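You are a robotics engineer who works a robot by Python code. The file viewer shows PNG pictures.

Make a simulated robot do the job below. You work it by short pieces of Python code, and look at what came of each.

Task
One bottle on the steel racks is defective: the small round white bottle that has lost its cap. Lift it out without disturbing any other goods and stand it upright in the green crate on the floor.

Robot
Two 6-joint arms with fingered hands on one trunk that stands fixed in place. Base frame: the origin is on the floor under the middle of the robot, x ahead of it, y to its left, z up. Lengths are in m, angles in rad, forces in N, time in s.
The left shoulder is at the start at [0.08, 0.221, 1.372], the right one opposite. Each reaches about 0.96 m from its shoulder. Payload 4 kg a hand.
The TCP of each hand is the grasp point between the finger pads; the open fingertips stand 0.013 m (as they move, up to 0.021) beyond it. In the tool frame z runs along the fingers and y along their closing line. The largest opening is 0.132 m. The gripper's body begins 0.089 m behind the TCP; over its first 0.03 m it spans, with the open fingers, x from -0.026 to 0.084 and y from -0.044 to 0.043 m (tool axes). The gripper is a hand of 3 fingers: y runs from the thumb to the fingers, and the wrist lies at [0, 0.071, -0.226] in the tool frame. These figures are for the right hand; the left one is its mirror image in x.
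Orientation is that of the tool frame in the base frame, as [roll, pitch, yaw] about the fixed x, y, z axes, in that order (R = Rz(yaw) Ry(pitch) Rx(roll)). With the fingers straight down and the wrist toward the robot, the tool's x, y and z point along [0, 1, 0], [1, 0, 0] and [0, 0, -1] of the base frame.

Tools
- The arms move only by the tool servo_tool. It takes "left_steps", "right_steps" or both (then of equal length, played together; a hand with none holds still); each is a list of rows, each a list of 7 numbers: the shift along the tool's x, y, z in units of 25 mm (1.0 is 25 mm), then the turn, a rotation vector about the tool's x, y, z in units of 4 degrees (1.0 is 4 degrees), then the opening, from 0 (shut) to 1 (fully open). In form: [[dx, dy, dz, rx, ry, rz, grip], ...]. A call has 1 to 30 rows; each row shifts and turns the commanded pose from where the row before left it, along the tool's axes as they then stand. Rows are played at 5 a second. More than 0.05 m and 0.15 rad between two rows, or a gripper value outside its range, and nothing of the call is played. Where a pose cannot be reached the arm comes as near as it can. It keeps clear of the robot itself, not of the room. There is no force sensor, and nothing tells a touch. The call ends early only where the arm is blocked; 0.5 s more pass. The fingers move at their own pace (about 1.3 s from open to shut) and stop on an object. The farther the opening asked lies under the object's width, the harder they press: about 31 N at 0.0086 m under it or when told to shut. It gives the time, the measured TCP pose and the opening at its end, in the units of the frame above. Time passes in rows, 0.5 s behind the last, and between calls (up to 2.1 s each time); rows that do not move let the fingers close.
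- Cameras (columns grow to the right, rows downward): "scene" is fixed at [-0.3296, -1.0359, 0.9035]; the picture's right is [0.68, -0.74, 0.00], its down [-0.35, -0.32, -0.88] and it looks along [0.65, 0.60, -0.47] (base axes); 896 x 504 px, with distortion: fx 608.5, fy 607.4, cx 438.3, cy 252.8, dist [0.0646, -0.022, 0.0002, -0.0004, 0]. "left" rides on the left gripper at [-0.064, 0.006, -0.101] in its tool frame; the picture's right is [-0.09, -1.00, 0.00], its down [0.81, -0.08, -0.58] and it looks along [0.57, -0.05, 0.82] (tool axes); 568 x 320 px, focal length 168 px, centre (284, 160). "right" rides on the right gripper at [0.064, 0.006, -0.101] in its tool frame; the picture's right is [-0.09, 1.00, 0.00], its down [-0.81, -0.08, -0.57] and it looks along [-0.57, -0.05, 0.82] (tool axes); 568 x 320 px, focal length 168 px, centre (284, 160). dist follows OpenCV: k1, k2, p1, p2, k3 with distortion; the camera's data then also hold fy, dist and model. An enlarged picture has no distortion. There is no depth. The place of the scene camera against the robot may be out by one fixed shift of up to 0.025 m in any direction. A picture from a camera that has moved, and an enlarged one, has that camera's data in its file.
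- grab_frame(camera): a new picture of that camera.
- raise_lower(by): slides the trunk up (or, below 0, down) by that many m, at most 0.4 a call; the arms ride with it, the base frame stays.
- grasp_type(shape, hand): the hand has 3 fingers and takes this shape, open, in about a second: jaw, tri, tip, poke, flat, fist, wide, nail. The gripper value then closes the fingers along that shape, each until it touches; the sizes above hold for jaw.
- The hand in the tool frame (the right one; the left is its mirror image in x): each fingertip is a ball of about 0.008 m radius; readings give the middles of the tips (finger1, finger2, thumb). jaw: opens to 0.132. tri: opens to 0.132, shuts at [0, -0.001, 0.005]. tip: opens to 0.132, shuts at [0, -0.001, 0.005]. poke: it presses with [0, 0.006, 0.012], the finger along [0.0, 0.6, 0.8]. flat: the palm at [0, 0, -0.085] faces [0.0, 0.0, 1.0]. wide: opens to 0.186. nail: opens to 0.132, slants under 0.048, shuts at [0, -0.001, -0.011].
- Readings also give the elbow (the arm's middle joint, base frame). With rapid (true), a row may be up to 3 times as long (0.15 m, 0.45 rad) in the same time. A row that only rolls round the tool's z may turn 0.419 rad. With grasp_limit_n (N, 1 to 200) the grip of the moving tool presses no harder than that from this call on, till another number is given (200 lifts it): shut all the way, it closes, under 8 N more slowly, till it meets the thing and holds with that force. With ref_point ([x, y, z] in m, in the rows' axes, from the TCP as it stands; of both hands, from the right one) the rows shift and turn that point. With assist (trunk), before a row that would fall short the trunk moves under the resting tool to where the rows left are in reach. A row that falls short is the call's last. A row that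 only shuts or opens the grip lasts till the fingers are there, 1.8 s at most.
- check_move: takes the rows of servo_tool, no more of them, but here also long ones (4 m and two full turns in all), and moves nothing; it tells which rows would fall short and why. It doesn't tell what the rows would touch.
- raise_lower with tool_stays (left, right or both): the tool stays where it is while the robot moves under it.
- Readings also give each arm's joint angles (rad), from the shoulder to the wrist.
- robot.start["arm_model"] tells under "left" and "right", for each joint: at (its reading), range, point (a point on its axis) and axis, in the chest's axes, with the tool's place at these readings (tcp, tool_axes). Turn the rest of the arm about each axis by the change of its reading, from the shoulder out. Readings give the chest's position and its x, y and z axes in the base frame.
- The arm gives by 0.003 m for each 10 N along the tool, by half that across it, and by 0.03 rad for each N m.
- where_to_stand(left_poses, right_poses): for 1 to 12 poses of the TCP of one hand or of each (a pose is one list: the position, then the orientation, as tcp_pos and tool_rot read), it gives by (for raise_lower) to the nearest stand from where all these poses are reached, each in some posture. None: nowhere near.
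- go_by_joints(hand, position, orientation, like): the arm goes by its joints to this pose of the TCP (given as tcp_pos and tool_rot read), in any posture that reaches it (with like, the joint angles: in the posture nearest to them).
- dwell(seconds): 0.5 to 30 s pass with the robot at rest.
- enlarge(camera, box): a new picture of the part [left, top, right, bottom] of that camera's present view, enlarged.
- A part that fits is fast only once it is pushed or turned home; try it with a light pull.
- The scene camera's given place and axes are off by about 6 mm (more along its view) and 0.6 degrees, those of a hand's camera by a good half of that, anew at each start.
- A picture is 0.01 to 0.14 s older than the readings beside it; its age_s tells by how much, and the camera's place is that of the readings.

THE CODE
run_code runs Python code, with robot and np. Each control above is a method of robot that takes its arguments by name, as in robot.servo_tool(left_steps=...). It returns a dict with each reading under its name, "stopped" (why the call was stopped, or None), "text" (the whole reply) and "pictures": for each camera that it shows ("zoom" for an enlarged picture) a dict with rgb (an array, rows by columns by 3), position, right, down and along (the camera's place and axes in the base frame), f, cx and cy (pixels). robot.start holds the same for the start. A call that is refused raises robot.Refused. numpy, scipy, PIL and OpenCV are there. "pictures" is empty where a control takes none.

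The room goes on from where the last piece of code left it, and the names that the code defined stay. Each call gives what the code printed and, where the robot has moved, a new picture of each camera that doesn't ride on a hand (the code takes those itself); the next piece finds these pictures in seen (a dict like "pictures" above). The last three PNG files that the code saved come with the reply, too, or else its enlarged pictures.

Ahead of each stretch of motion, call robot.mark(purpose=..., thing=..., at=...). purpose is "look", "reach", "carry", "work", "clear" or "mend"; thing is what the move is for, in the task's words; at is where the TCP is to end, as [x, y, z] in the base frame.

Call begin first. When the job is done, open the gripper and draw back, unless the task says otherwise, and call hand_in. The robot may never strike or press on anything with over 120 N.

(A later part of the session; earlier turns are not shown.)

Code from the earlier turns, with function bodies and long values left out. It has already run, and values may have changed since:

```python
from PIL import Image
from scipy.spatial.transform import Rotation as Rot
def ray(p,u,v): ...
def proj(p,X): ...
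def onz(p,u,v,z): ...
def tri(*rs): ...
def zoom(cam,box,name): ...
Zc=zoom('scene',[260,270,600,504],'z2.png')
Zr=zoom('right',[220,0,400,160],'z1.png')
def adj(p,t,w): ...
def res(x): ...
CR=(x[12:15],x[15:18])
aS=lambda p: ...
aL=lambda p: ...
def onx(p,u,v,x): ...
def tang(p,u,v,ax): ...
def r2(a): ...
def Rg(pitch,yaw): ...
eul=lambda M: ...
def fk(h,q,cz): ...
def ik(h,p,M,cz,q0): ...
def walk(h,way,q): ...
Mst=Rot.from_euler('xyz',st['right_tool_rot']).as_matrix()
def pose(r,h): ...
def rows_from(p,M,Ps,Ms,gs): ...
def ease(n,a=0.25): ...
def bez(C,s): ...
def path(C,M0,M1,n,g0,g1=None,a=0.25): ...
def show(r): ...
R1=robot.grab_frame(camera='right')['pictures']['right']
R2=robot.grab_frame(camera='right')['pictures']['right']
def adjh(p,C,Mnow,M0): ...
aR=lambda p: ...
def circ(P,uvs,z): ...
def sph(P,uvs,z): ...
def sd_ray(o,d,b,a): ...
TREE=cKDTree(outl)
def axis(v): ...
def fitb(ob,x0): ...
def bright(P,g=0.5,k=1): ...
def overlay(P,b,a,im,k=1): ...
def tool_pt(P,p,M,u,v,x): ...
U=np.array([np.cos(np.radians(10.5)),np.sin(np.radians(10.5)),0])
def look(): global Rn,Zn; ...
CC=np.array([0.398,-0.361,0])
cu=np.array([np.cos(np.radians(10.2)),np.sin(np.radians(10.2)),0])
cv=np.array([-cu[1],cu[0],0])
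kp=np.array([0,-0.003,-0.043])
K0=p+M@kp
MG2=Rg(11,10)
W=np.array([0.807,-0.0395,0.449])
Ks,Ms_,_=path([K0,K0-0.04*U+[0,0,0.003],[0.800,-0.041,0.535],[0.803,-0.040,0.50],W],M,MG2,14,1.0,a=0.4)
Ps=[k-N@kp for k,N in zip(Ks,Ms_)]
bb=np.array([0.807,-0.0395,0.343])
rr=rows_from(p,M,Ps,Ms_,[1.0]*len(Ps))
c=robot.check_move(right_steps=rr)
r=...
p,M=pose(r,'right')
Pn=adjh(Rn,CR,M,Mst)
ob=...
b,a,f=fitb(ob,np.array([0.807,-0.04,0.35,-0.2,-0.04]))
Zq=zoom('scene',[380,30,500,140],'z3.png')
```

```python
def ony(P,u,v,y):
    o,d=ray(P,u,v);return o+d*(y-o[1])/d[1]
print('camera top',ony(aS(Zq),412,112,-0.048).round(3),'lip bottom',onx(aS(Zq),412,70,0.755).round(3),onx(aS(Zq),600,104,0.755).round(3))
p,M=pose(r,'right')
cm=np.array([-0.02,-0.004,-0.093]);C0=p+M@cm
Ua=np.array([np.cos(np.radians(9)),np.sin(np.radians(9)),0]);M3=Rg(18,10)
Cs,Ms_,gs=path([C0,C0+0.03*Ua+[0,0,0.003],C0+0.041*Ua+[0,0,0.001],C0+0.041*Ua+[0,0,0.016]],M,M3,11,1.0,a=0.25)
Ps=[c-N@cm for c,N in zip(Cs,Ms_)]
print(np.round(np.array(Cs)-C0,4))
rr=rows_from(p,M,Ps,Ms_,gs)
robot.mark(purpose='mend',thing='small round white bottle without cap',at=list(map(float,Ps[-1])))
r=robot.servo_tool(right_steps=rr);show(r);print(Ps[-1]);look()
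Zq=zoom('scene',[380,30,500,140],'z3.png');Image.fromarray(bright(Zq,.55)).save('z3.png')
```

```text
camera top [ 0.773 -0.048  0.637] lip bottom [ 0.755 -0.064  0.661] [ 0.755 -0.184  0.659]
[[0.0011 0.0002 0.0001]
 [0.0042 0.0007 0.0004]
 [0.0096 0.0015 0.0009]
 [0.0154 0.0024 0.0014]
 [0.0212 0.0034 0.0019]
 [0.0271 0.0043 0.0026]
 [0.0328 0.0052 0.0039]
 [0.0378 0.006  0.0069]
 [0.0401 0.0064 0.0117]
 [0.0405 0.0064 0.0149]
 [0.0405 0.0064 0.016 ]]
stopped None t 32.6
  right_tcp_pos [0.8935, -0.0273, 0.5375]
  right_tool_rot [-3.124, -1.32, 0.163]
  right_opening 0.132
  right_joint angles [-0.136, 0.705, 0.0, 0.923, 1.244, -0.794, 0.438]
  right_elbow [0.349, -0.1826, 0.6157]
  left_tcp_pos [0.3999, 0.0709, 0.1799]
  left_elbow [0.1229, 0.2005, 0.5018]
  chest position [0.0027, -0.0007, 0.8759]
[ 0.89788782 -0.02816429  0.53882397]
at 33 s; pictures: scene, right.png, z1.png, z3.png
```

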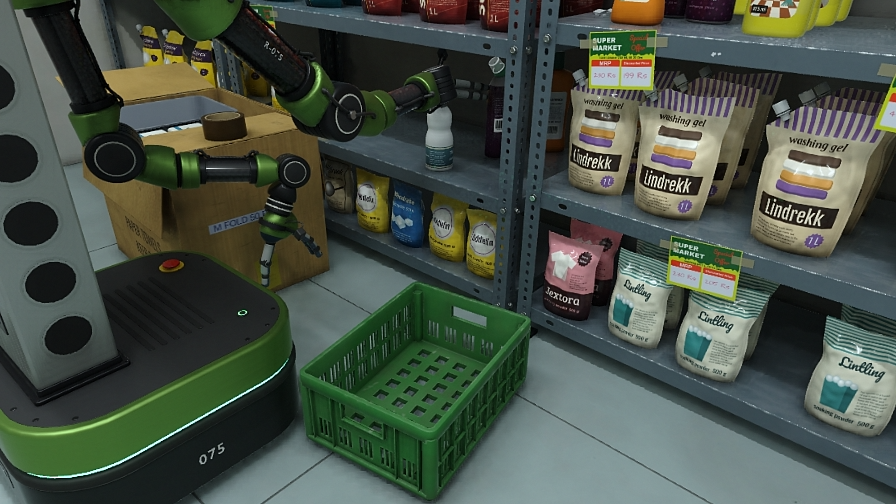

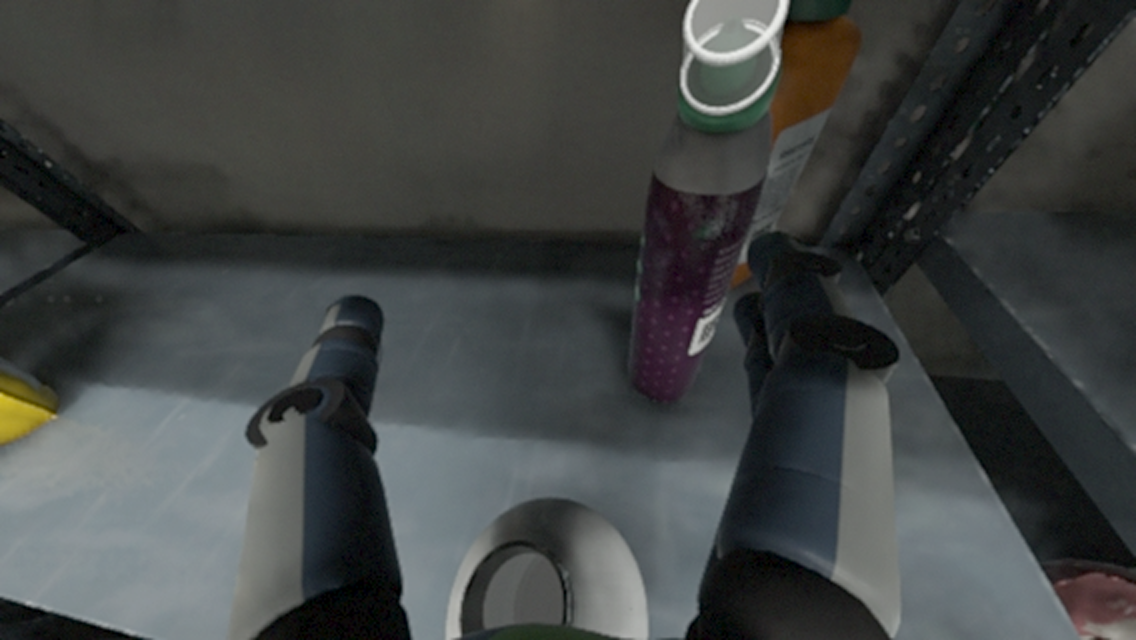

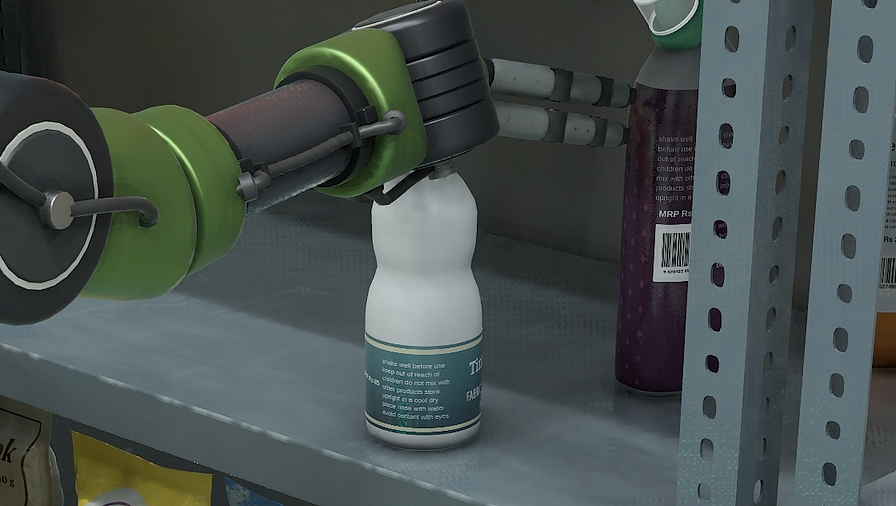

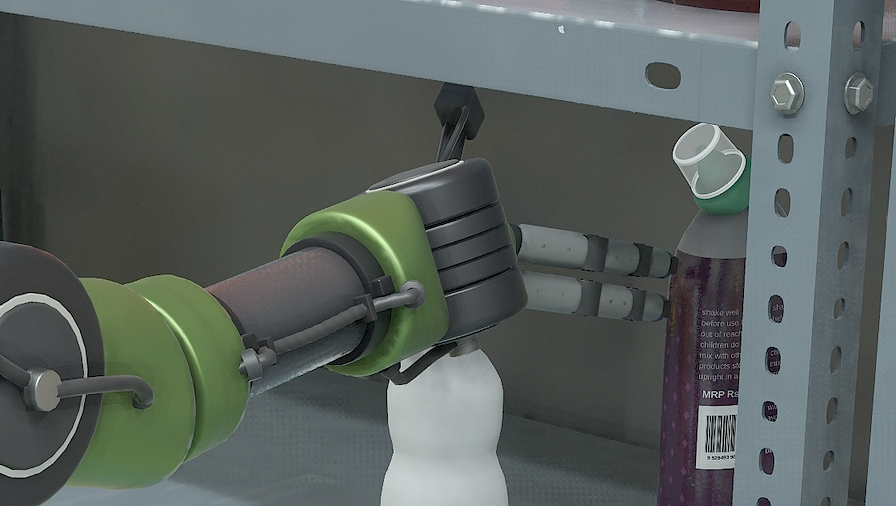

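```python
p,M=pose(r,'right')
Pn=adjh(Rn,CR,M,Mst)
Z7=zoom('right',[200,230,360,320],'z2.png');Image.fromarray(bright(Z7,.55,2)).save('z2.png')
ob=[(aS(Zn),[(372,215),(373,245),(377,268),(368,300),(365,340),(365,400),(369,430),(420,449),(470,438),(481,410),(483,345),(481,305),(472,268),(478,220),(467,187)]),
    (Pn,[(447/2,620/2),(648/2,620/2),(472/2,545/2),(627/2,545/2),(555/2,498/2)])]
b,a,f=fitb(ob,np.array([0.809,-0.04,0.344,-0.02,-0.0]))
print(b,a,np.degrees(np.arccos(a[2])),np.round(f,4))
for h in (0,0.07,0.105,0.137,0.188):print(h,(b+a*h).round(4),(M.T@(b+a*h-p)).round(4))
print(circ(Pn,[(461,625),(475,565),(520,540),(560,565),(572,610)],0.531))
print(np.degrees(np.arcsin(-M[2,2])), np.degrees(Rot.from_matrix(Rg(14,10).T@M).as_rotvec()))
print('camera top',ony(aS(Zq),455,80,-0.043).round(3))
print(robot.check_move(right_steps=[[0,0,0,0,0,0,1]])['text'])
print([ (p+M@np.array(t)).round(3) for t in r['right_fingertips']])
```

```text
[ 0.81411864 -0.03453007  0.34216312] [0.01685394 0.02502514 0.99954474] 1.728955602919656 [-0.0014 -0.0007 -0.0008 -0.0005 -0.0006  0.0007  0.0012 -0.0003  0.0003
  0.0002  0.0001  0.0002  0.0008  0.0009  0.0006  0.0025  0.0003  0.0009
 -0.0016 -0.002 ]
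0 [ 0.8141 -0.0345  0.3422] [-0.209  -0.0062 -0.0284]
0.07 [ 0.8153 -0.0328  0.4121] [-0.1408 -0.0081 -0.0444]
0.105 [ 0.8159 -0.0319  0.4471] [-0.1067 -0.009  -0.0523]
0.137 [ 0.8164 -0.0311  0.4791] [-0.0756 -0.0098 -0.0596]
0.188 [ 0.8173 -0.0298  0.5301] [-0.026  -0.0111 -0.0712]
(array([ 0.8135, -0.0302,  0.0123]), np.float64(0.0004))
14.367299584871933 [ 0.36733871 -0.36812702  0.16517028]
camera top [ 0.811 -0.043  0.647]
every row is in reach
right fingertips at the last pose, as now bent (base frame): [[0.915, -0.1, 0.549], [0.909, -0.101, 0.526], [0.885, 0.046, 0.538]]
[array([ 0.914, -0.099,  0.547]), array([ 0.909, -0.1  ,  0.525]), array([0.884, 0.046, 0.537])]
at 33 s; pictures: scene, z2.png
```

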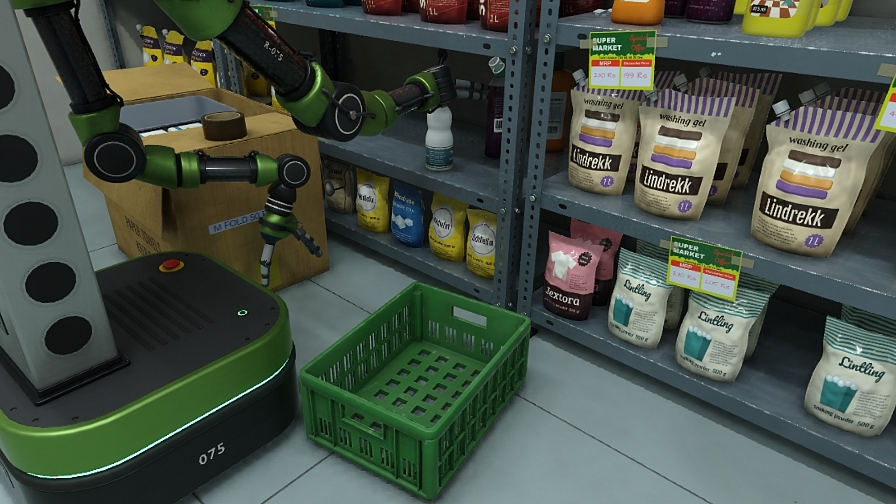

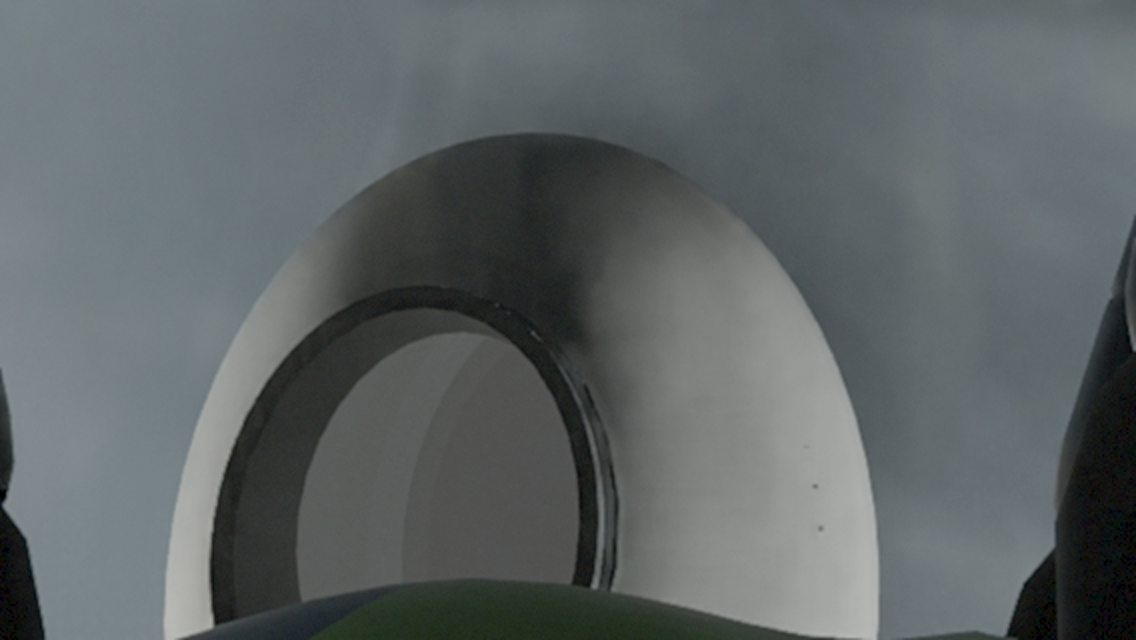

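```python
p,M=pose(r,'right')
W=np.array([0.814,-0.033,0.448]);K0=p+M@kp
K1=np.array([*(W-0.012*U)[:2],K0[2]-0.008]);M4=Rg(13,10)
Ks,Ms_,gs=path([K0,K0-0.035*U+[0,0,0.001],K1],M,M4,6,1.0,a=0.35)
Ps=[k-N@kp for k,N in zip(Ks,Ms_)];print(K0,K1)
robot.mark(purpose='mend',thing='small round white bottle without cap',at=list(map(float,Ps[-1])))
r=robot.servo_tool(right_steps=rows_from(p,M,Ps,Ms_,gs));show(r);print(Ps[-1]);look()
```

```text
[ 0.8519893  -0.03185359  0.54818299] [ 0.80220094 -0.03518683  0.54018299]
stopped None t 34.1
  right_tcp_pos [0.8428, -0.0326, 0.5311]
  right_tool_rot [3.13, -1.342, 0.182]
  right_opening 0.132
  right_joint angles [-0.147, 0.524, 0.0, 1.206, 1.159, -0.805, 0.55]
  right_elbow [0.2995, -0.1878, 0.5688]
  left_tcp_pos [0.4, 0.0709, 0.1798]
  left_elbow [0.1229, 0.2005, 0.5018]
  chest position [0.0025, -0.0007, 0.876]
[ 0.84398327 -0.03086575  0.5305101 ]
at 34 s; pictures: scene, right.png, z1.png
```

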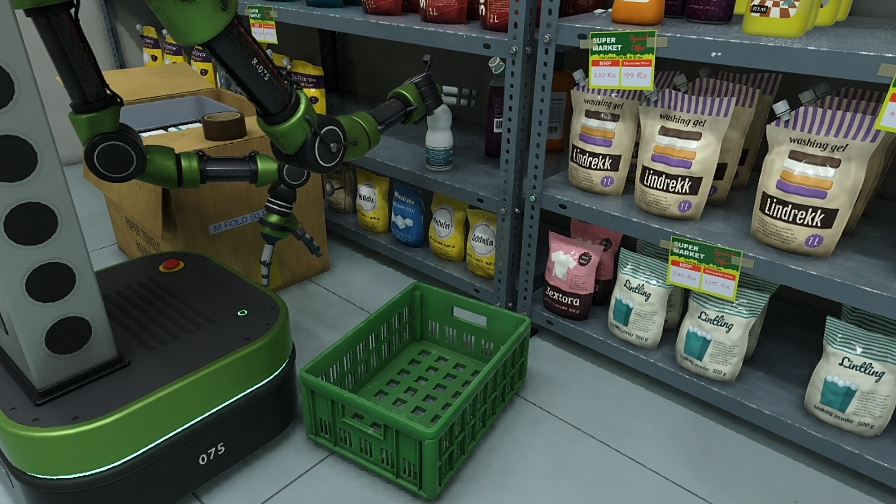

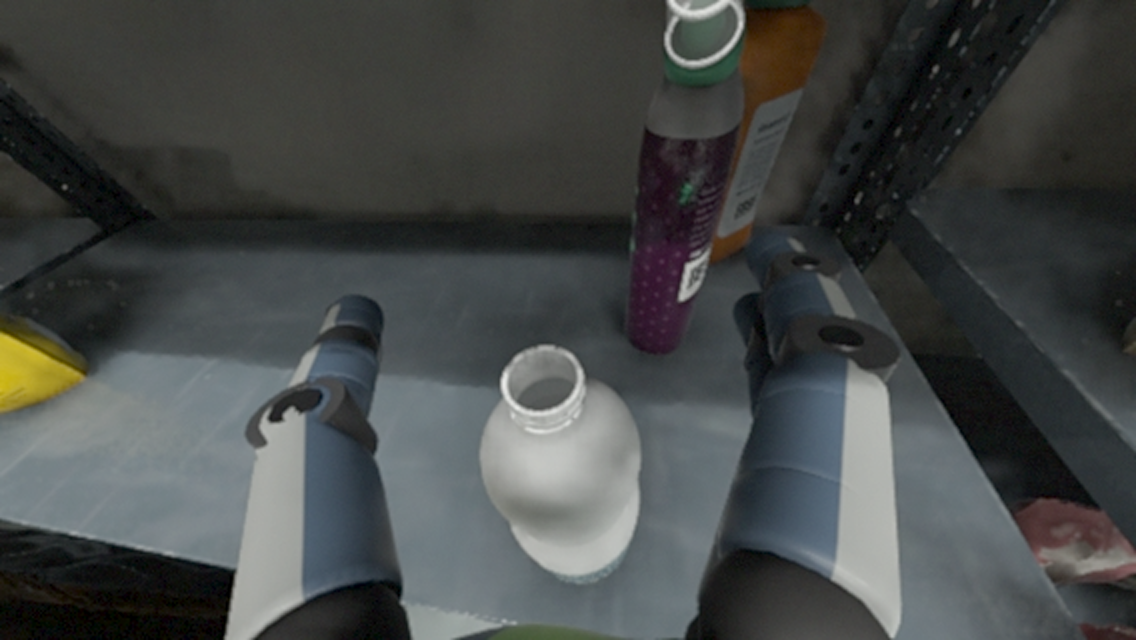

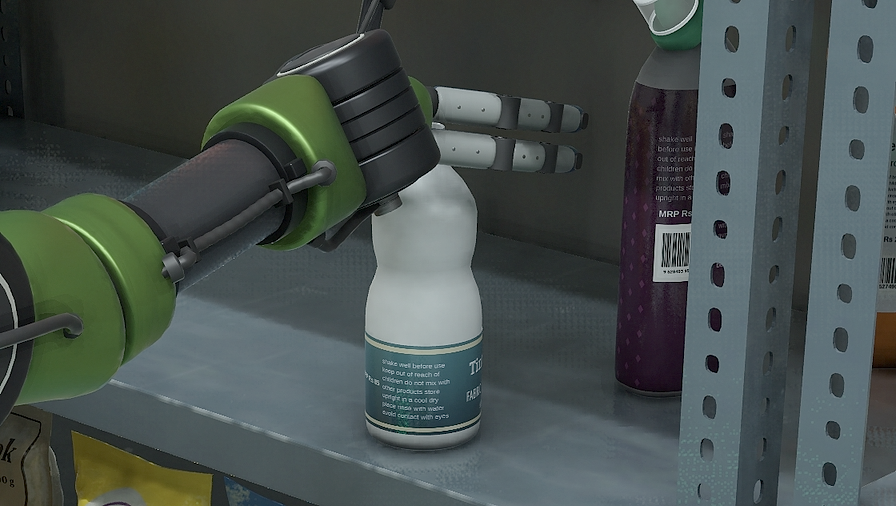

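```python
p,M=pose(r,'right');Pn=adjh(Rn,CR,M,Mst)
c1=circ(Pn,[(501,385),(544,345),(585,378),(540,417),(513,357),(574,356)],0.531);c2=sph(Pn,[(480,455),(641,450),(495,410),(625,402),(492,500)],0.480);print(c1,c2)
W=np.array([*(c1[0][:2]*0.7+c2[0][:2]*0.3),0.448]);print(W,M.T@(W-p))
assert np.linalg.norm(W[:2]-[0.814,-0.033])<0.007
K0=p+M@kp
Ks,Ms_,gs=path([K0,np.r_[(W-0.010*U)[:2],0.47],np.r_[(W-0.008*U)[:2],0.452],W],M,MG2,8,1.0,a=0.4)
Ps=[k-N@kp for k,N in zip(Ks,Ms_)]
robot.mark(purpose='mend',thing='small round white bottle without cap',at=list(map(float,Ps[-1])))
r=robot.servo_tool(right_steps=rows_from(p,M,Ps,Ms_,gs));show(r);print(Ps[-1]);look()
```

```text
(array([ 0.818 , -0.0302,  0.0127]), np.float64(0.0003)) (array([ 0.8159, -0.0315,  0.0321]), np.float64(0.0004))
[ 0.81737 -0.03059  0.448  ] [-0.08652431 -0.00651934 -0.00523231]
stopped None t 36.0
  right_tcp_pos [0.8605, -0.0254, 0.4395]
  right_tool_rot [-3.123, -1.377, 0.156]
  right_opening 0.132
  right_joint angles [-0.152, 0.639, 0.0, 0.716, 1.597, -0.719, -0.04]
  right_elbow [0.3304, -0.1794, 0.5966]
  left_tcp_pos [0.4, 0.0709, 0.1797]
  left_elbow [0.1229, 0.2005, 0.5018]
  chest position [0.0026, -0.0007, 0.876]
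[ 0.85945965 -0.02621474  0.43979521]
at 36 s; pictures: scene, right.png, z1.png
```

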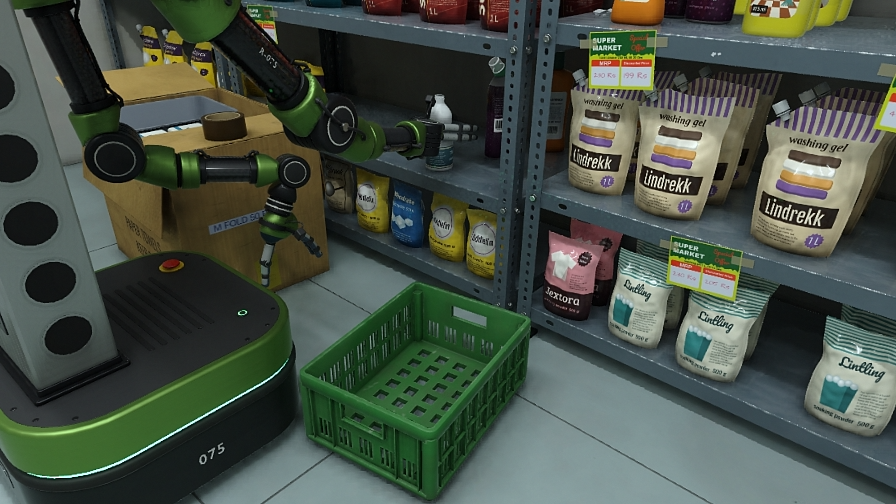

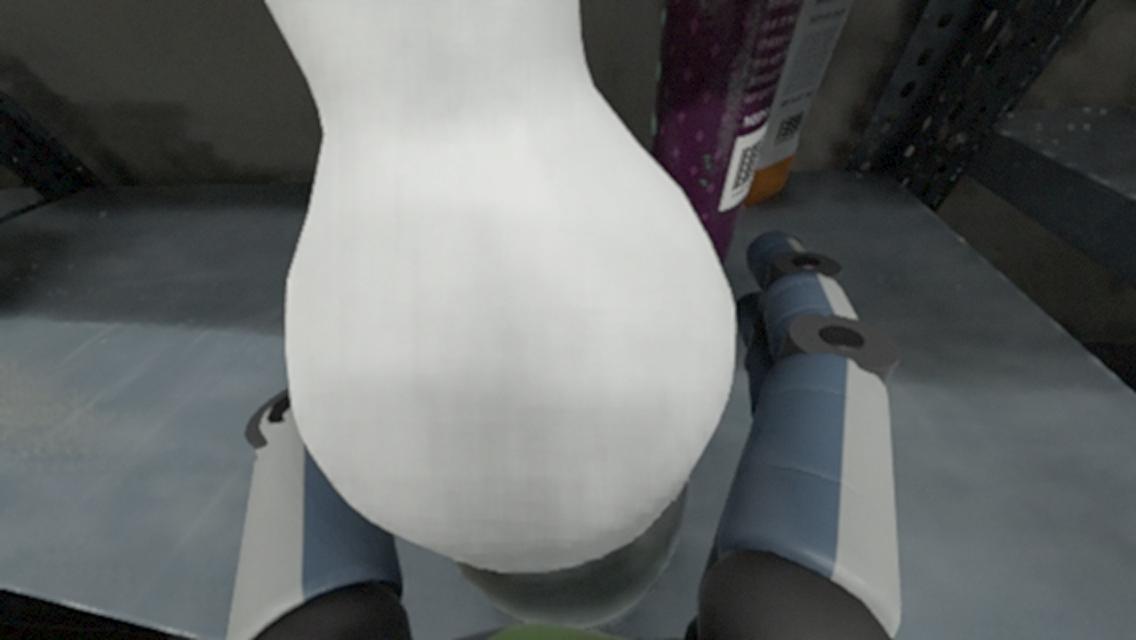

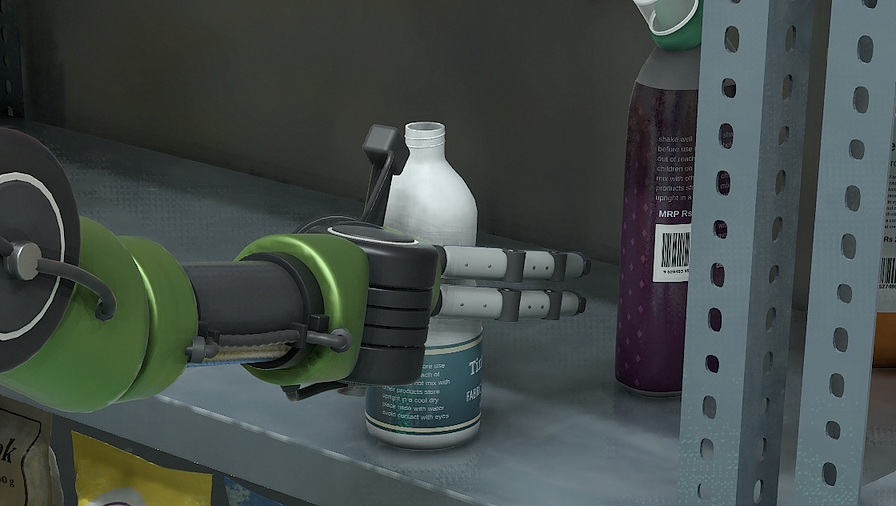

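```python
robot.mark(purpose='mend',thing='small round white bottle without cap',at=r['right_tcp_pos'])
r=robot.servo_tool(right_steps=[[0,0,0,0,0,0,0.0]],grasp_limit_n=20);show(r);print(r['right_fingertips']);look()
```

```text
stopped None t 41.0
  right_tcp_pos [0.8608, -0.0256, 0.4396]
  right_tool_rot [-3.129, -1.375, 0.16]
  right_opening 0.005
  right_joint angles [-0.152, 0.639, 0.0, 0.714, 1.595, -0.719, -0.037]
  right_elbow [0.3317, -0.183, 0.5969]
  left_tcp_pos [0.4, 0.071, 0.1797]
  left_elbow [0.1229, 0.2005, 0.5018]
  chest position [0.0026, -0.0006, 0.876]
[[0.0115, 0.0059, 0.0038], [-0.011, 0.0106, 0.0039], [-0.0003, -0.0076, 0.0016]]
at 41 s; pictures: scene, right.png, z1.png
```

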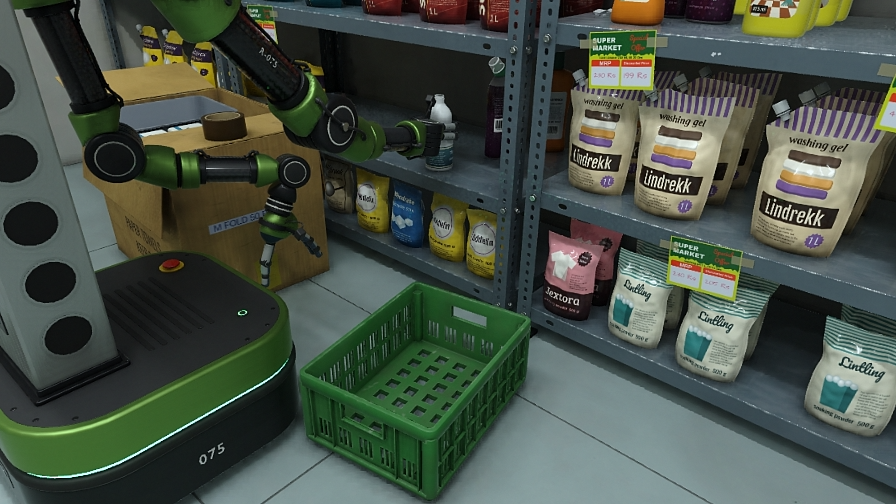

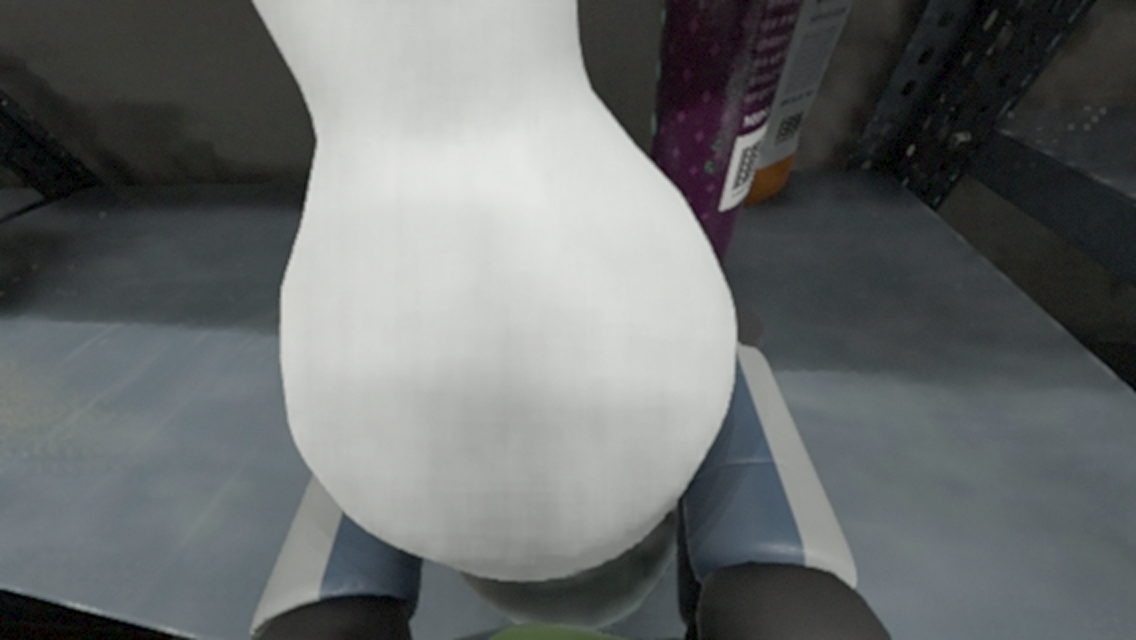

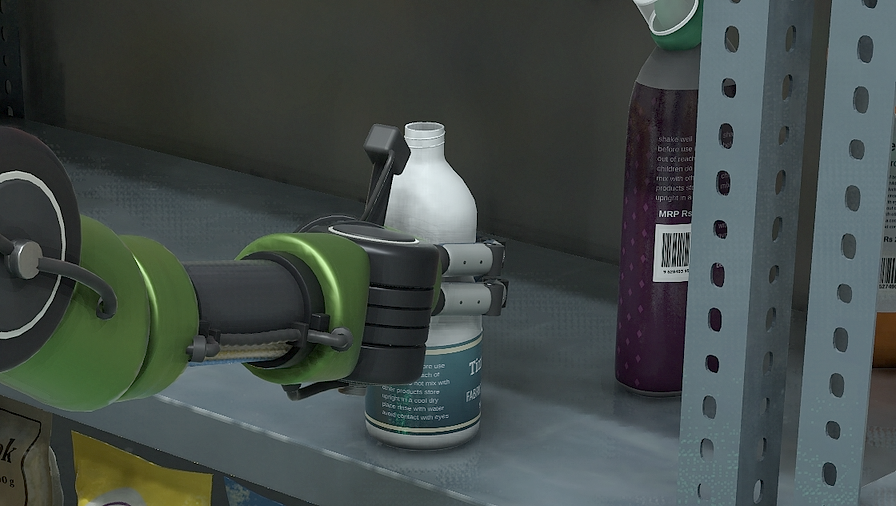

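```python
p,M=pose(r,'right');Pgrasp2,Mgrasp2=p.copy(),M.copy();Rhold=Rn
B=p-0.015*U+[0,0,0.025]
rr=rows_from(p,M,*path([p,p+[0,0,0.022],B],M,M,5,0.0,a=0.4))
robot.mark(purpose='carry',thing='small round white bottle without cap',at=list(map(float,B)))
r=robot.servo_tool(right_steps=rr);show(r);print(r['right_fingertips']);look()
```

```text
stopped None t 42.4
  right_tcp_pos [0.8469, -0.0288, 0.464]
  right_tool_rot [-3.13, -1.38, 0.161]
  right_opening 0.0058
  right_joint angles [-0.15, 0.546, 0.0, 0.946, 1.445, -0.728, 0.162]
  right_elbow [0.3036, -0.1875, 0.5752]
  left_tcp_pos [0.3999, 0.0709, 0.1796]
  left_elbow [0.1229, 0.2005, 0.5018]
  chest position [0.0031, -0.0008, 0.8759]
[[0.0122, 0.0033, 0.0021], [-0.0119, 0.0067, 0.0019], [0.0, -0.0038, 0.0005]]
at 42 s; pictures: scene, right.png, z1.png
```

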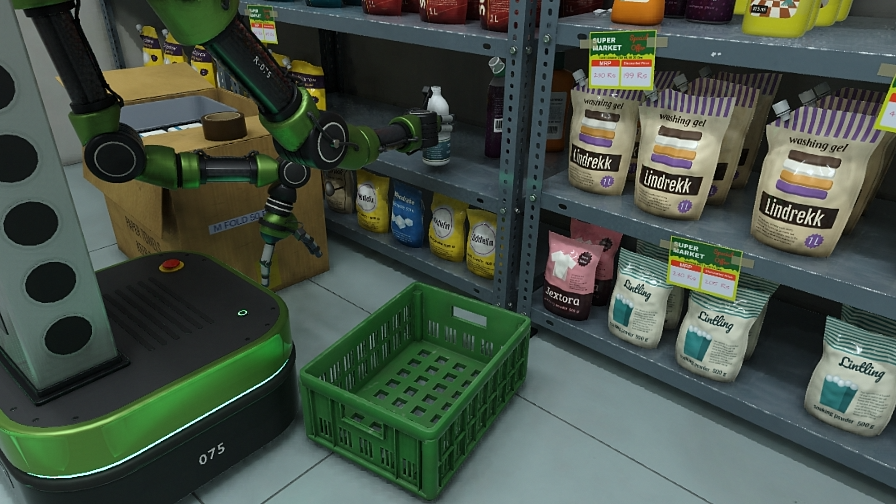

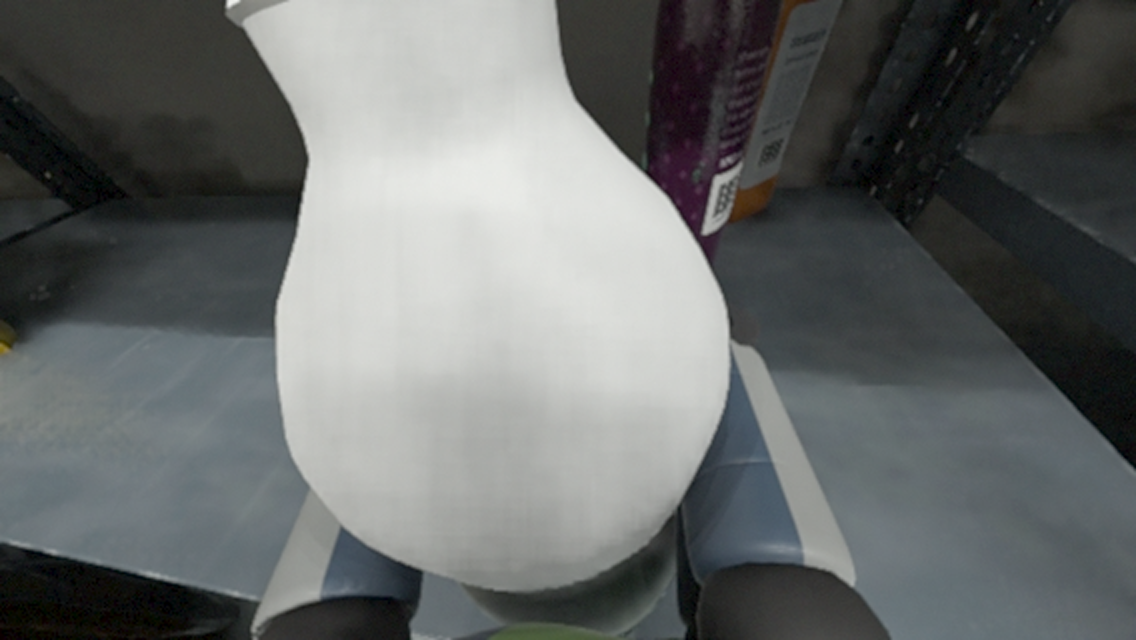

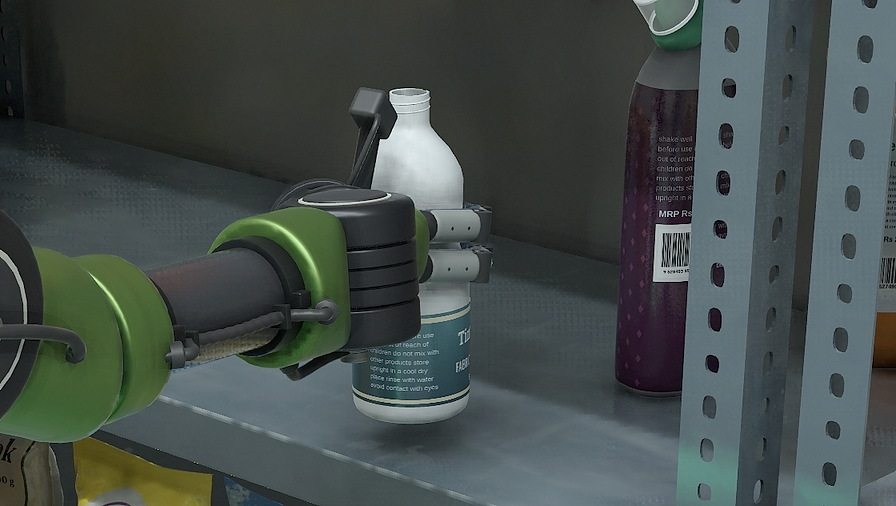

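```python
aR0=lambda P:adj(P,*CR)
for s_,r_ in [((434,182),(351,88)),((412,202),(327,96)),((390,223),(304,104)),((366,246),(281,111)),((341,270),(258,118)),((472,196),(352,118)),((511,211),(354,146)),((381,289),(263,146)),((423,307),(268,172))]:
    X,e=tri(ray(aS(Zc),*s_),ray(aR0(Zr),*r_));print(X.round(4),round(e[0],4))
M1_=Rot.from_euler('xyz',[3.139,-0.837,0.177]).as_matrix()
for P in (R1,R2):
    Pa=adjh(P,CR,M1_,Mst)
    print([onz(Pa,u/2,v/2,0.163).round(3) for u,v in ([(603,383),(745,374),(622,630)] if P is R1 else [(606,380),(745,371),(625,630)])])
# inner rim in the scene view
for uv in [(178,217),(416,35),(653,104),(452,343)]:
    X=onz(aS(Zc),*uv,0.163);print('inner rim',X.round(3),round((X-CC)@cu,3),round((X-CC)@cv,3))
p,M=pose(r,'right');Pn=adjh(Rn,CR,M,Mst)
ob=[(aS(Zn),[(390,95),(429,97),(410,88),(430,125),(447,145),(463,180),(470,300),(471,350),(469,400),(445,419),(410,423),(370,417),(354,400),(352,375)]),
    (Pn,[(308/2,160/2),(276/2,330/2),(295/2,460/2),(380/2,555/2),(520/2,591/2),(670/2,520/2),(730/2,340/2),(670/2,200/2),(574/2,97/2)])]
b,a,f=fitb(ob,np.array([0.80,-0.034,0.365,0.0,0.0]))
print(b,a,np.degrees(np.arccos(a[2])),np.round(f,4));bt=M.T@(b-p);at=M.T@a;print(bt,at)
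```

```text
[ 0.5284 -0.2411  0.0028] 0.0
[ 0.4856 -0.249   0.0046] 0.0002
[ 0.4439 -0.2572  0.0058] 0.0003
[ 0.4019 -0.2643  0.0053] 0.0003
[ 0.3592 -0.2716  0.0054] 0.0001
[ 0.5358 -0.2889  0.0038] 0.001
[ 0.5446 -0.3369  0.004 ] 0.0008
[ 0.3669 -0.3199  0.0043] 0.0004
[ 0.3753 -0.3684  0.005 ] 0.0007
[array([ 0.568, -0.186,  0.163]), array([ 0.61 , -0.43 ,  0.163]), array([ 0.201, -0.247,  0.163])]
[array([ 0.569, -0.186,  0.163]), array([ 0.603, -0.386,  0.163]), array([ 0.256, -0.237,  0.163])]
inner rim [ 0.191 -0.253  0.163] -0.184 0.143
inner rim [ 0.55  -0.196  0.163] 0.179 0.135
inner rim [ 0.612 -0.46   0.163] 0.193 -0.135
inner rim [ 0.239 -0.532  0.163] -0.187 -0.14
[ 0.8036505  -0.03350353  0.36551145] [-0.03512519 -0.00686988  0.99935931] 2.0510942130164036 [-0.0005  0.0022  0.0022  0.0013  0.0015  0.0009  0.0002  0.0004  0.0029
  0.0027  0.0018  0.0029  0.0025  0.0008  0.0022  0.0038  0.0028  0.0016
 -0.0045 -0.0027  0.0005  0.0023 -0.0006]
[-0.10494012 -0.00256823 -0.0239502 ] [ 0.97444059 -0.00145394 -0.22464064]
at 42 s; pictures: none, as the robot has not moved
```

```python
p,M=pose(r,'right')
MP=Rg(11.5,10)
D=CC+0.088*cu+0.02*cv+[0,0,0.005]
bt=Mgrasp2.T@(np.array([0.816,-0.031,0.341])-Pgrasp2)
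PD=D-MP@bt;print('set-down TCP',PD,bt)
q,e=ik('right',PD,MP,0.781,[0.73,0.1,0,0.7,1.4,-1.5,-0.6]);P_=fk('right',q,0.781)[2];print(q.round(2),e)
rim=[CC+s*cu+t*cv+[0,0,z_] for z_ in (0.165,0.13,0.1) for s,t in [(-0.184,t) for t in np.linspace(-.137,.137,40)]+[(s,k*0.137) for s in np.linspace(-.184,.184,50) for k in (-1,1)]]
rim=np.array(rim)
for s in np.linspace(0,0.5,6):
    X=P_[5]*(1-s)+P_[3]*s;print(X.round(3),np.linalg.norm(rim-X,axis=1).min().round(3))
H=PD+[0,0,0.2]
Ps,Ms_,gs=path([p,p-0.2*U+[0,0,0.005],[0.60,-0.10,0.46],[H[0]+0.01,H[1],0.43],H],M,MP,24,0.0,a=0.25)
print(np.round(Ps,3)[1::2])
rr=rows_from(p,M,Ps,Ms_,gs);print(np.abs(np.array(rr)).max(0))
c=robot.check_move(right_steps=rr);print(c['text'])
```

```text
set-down TCP [ 0.52629205 -0.31991271  0.10338206] [-0.10548784 -0.00212165 -0.02501947]
[ 0.71  0.18  0.    0.59  1.45 -1.48 -0.66] 1.672915698272387e-10
[ 0.321 -0.428  0.148] 0.087
[ 0.305 -0.414  0.175] 0.084
[ 0.289 -0.4    0.203] 0.079
[ 0.273 -0.386  0.23 ] 0.086
[ 0.257 -0.373  0.257] 0.101
[ 0.241 -0.359  0.284] 0.123
[[ 0.837 -0.031  0.464]
 [ 0.808 -0.036  0.465]
 [ 0.761 -0.048  0.465]
 [ 0.706 -0.069  0.464]
 [ 0.657 -0.1    0.459]
 [ 0.617 -0.142  0.449]
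 [ 0.586 -0.19   0.434]
 [ 0.562 -0.239  0.411]
 [ 0.543 -0.284  0.379]
 [ 0.532 -0.312  0.341]
 [ 0.527 -0.319  0.313]
 [ 0.526 -0.32   0.303]]
[0.84380676 0.87930194 1.13880671 0.00133846 0.00790316 0.00204889
 0.        ]
every row is in reach
right fingertips at the last pose, as now bent (base frame): [[0.531, -0.322, 0.317], [0.527, -0.327, 0.294], [0.527, -0.316, 0.306]]
at 42 s; pictures: scene
```

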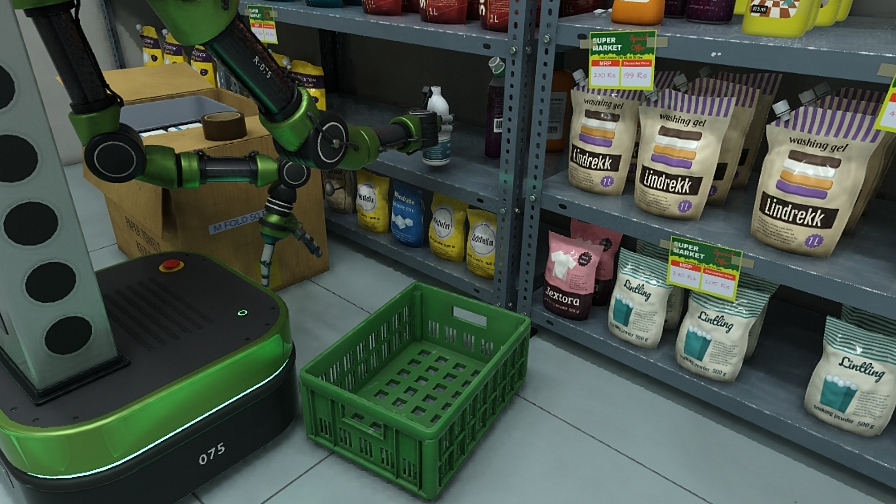

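```python
robot.mark(purpose='carry',thing='small round white bottle without cap',at=list(map(float,H)))
r=robot.servo_tool(right_steps=rr);show(r);print(r['right_fingertips'])
def look2():
    global Rn,Zn
    Rn=robot.grab_frame(camera='right')['pictures']['right']
    Image.fromarray(bright(Rn,.7,2)).save('right.png')
    Zn=zoom('scene',[270,160,570,440],'z1.png');Image.fromarray(bright(Zn,.75)).save('z1.png')
look2()
```

```text
stopped None t 47.5
  right_tcp_pos [0.5255, -0.3202, 0.3062]
  right_tool_rot [-3.135, -1.371, 0.17]
  right_opening 0.0052
  right_joint angles [0.714, -0.084, 0.0, 1.325, 1.421, -1.546, -0.204]
  right_elbow [0.086, -0.2253, 0.4994]
  left_tcp_pos [0.4, 0.0708, 0.1796]
  left_elbow [0.1229, 0.2005, 0.5018]
  chest position [0.0024, -0.0015, 0.8747]
[[0.0114, 0.0024, 0.0019], [-0.0119, 0.0067, 0.0019], [0.0, -0.0038, 0.0005]]
at 47 s; pictures: scene, right.png, z1.png
```

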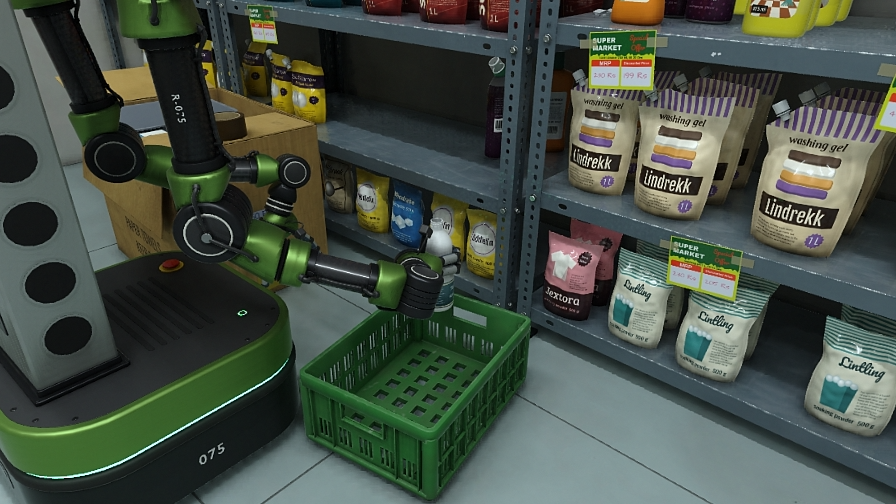

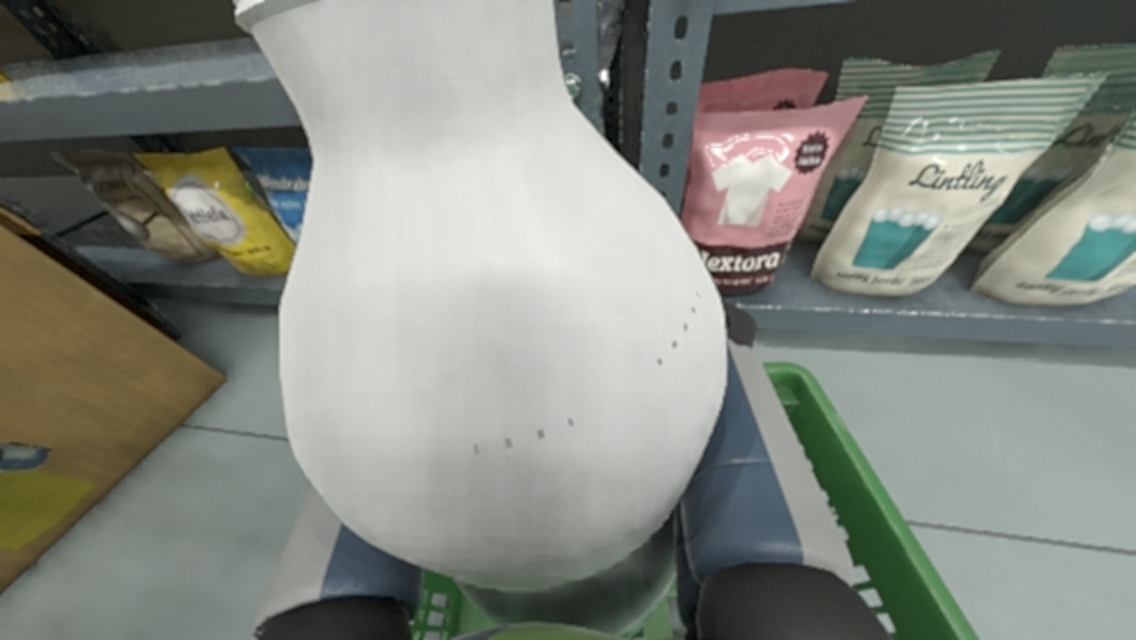

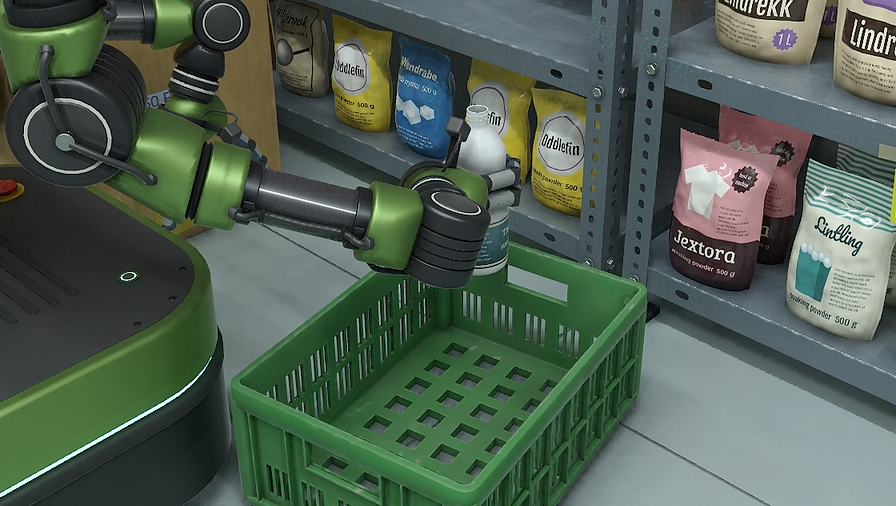

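```python
p,M=pose(r,'right');Pn=adjh(Rn,CR,M,Mst)
for uv in [(803,367),(975,638),(785,378),(905,600)]:
    X=onz(Pn,uv[0]/2,uv[1]/2,0.163);print(X.round(3),round((X-CC)@cu,3),round((X-CC)@cv,3))
robot.mark(purpose='carry',thing='small round white bottle without cap',at=[float(p[0]),float(p[1]),float(p[2]-0.095)])
r=robot.raise_lower(by=-0.095);show(r);look2()
```

```text
[ 0.618 -0.477  0.163] 0.196 -0.154
[ 0.47  -0.506  0.163] 0.045 -0.155
[ 0.606 -0.462  0.163] 0.187 -0.136
[ 0.48  -0.483  0.163] 0.059 -0.134
stopped None t 49.3
  right_tcp_pos [0.5254, -0.3207, 0.2103]
  right_tool_rot [-3.135, -1.371, 0.168]
  right_opening 0.0052
  right_joint angles [0.714, -0.084, 0.0, 1.323, 1.421, -1.546, -0.204]
  right_elbow [0.0849, -0.226, 0.4056]
  left_tcp_pos [0.3993, 0.0708, 0.0848]
  left_elbow [0.1227, 0.2014, 0.4081]
  chest position [0.0018, -0.0012, 0.7795]
at 49 s; pictures: scene, right.png, z1.png
```

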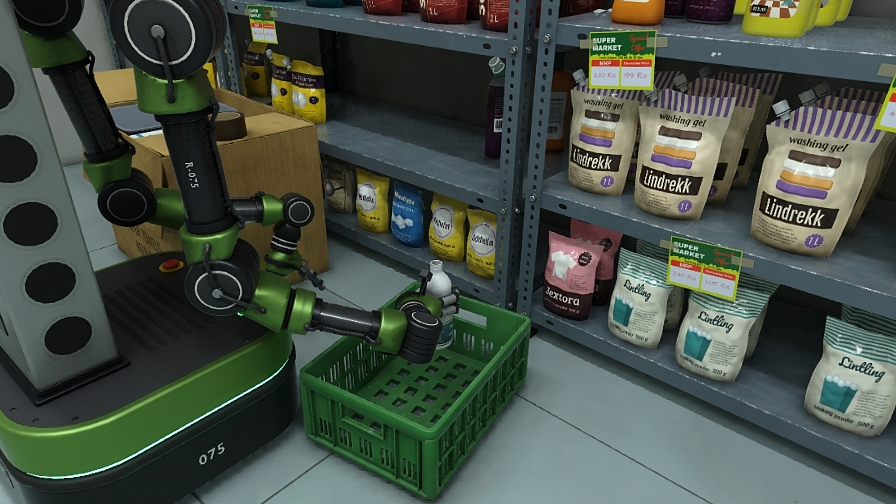

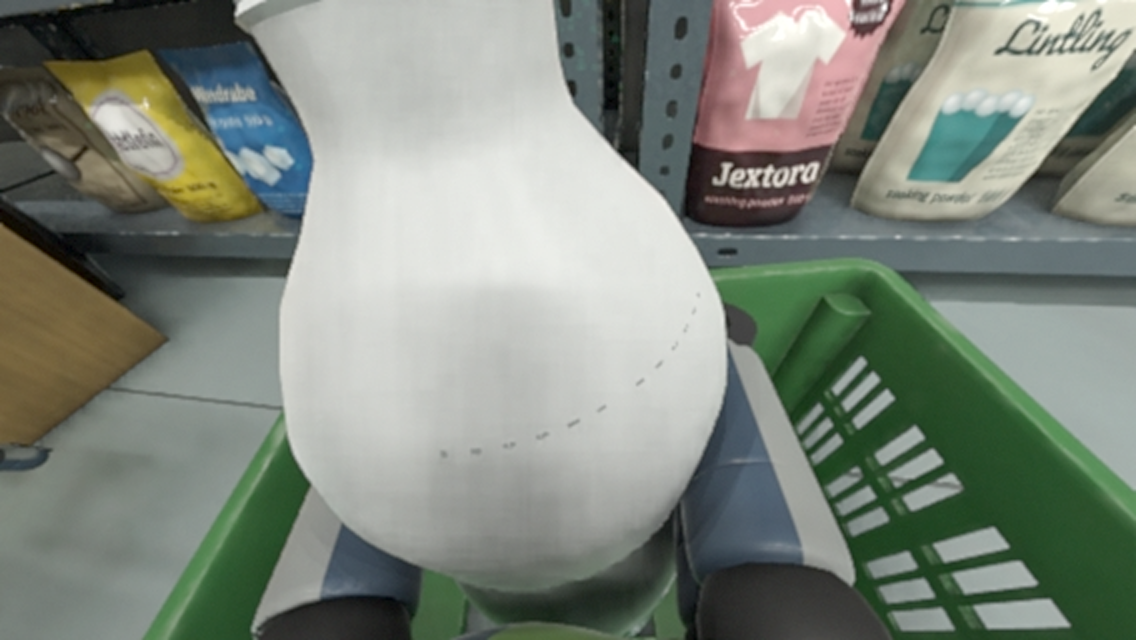

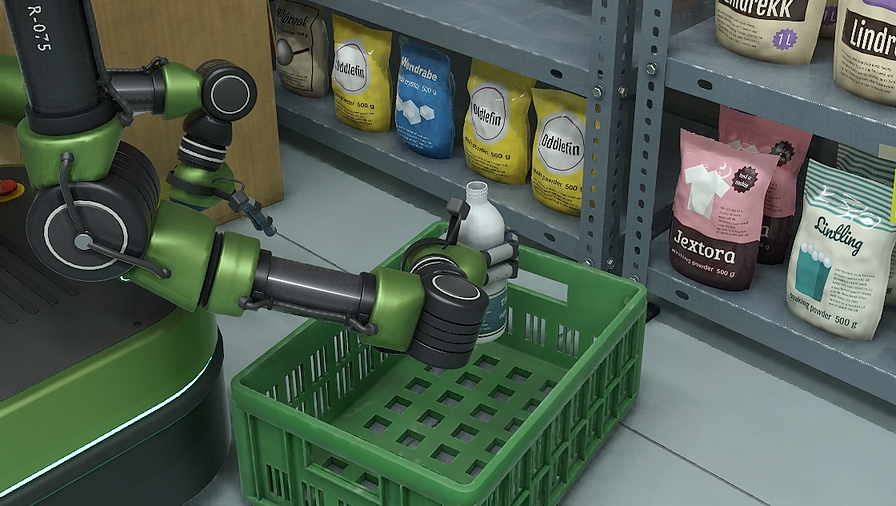

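```python
p,M=pose(r,'right');Rbefore=Rn
E=np.array([PD[0],PD[1],0.1035])
fr=[0.05,0.17,0.35,0.53,0.69,0.81,0.89,0.945,0.98,1.0]
Ps=[p+(E-p)*s for s in fr]
rr=rows_from(p,M,Ps,[M]*len(Ps),[0.0]*len(Ps))
c=robot.check_move(right_steps=rr);print(c['text'])
if 'every row is in reach' in c['text']:
    robot.mark(purpose='carry',thing='small round white bottle without cap',at=list(map(float,E)))
    r=robot.servo_tool(right_steps=rr);show(r);print(r['right_fingertips']);look2()
```

```text
every row is in reach
right fingertips at the last pose, as now bent (base frame): [[0.532, -0.321, 0.115], [0.528, -0.327, 0.092], [0.528, -0.316, 0.104]]
stopped None t 52.1
  right_tcp_pos [0.5278, -0.3206, 0.1094]
  right_tool_rot [-3.123, -1.358, 0.159]
  right_opening 0.0051
  right_joint angles [0.71, 0.154, 0.0, 0.67, 1.436, -1.482, -0.6]
  right_elbow [0.153, -0.2826, 0.4161]
  left_tcp_pos [0.3995, 0.0708, 0.0845]
  left_elbow [0.1274, 0.2019, 0.4061]
  chest position [-0.0004, -0.0003, 0.7792]
[[0.0114, 0.0024, 0.0019], [-0.0119, 0.0067, 0.0019], [-0.0006, -0.0046, 0.0007]]
at 52 s; pictures: scene, right.png, z1.png
```

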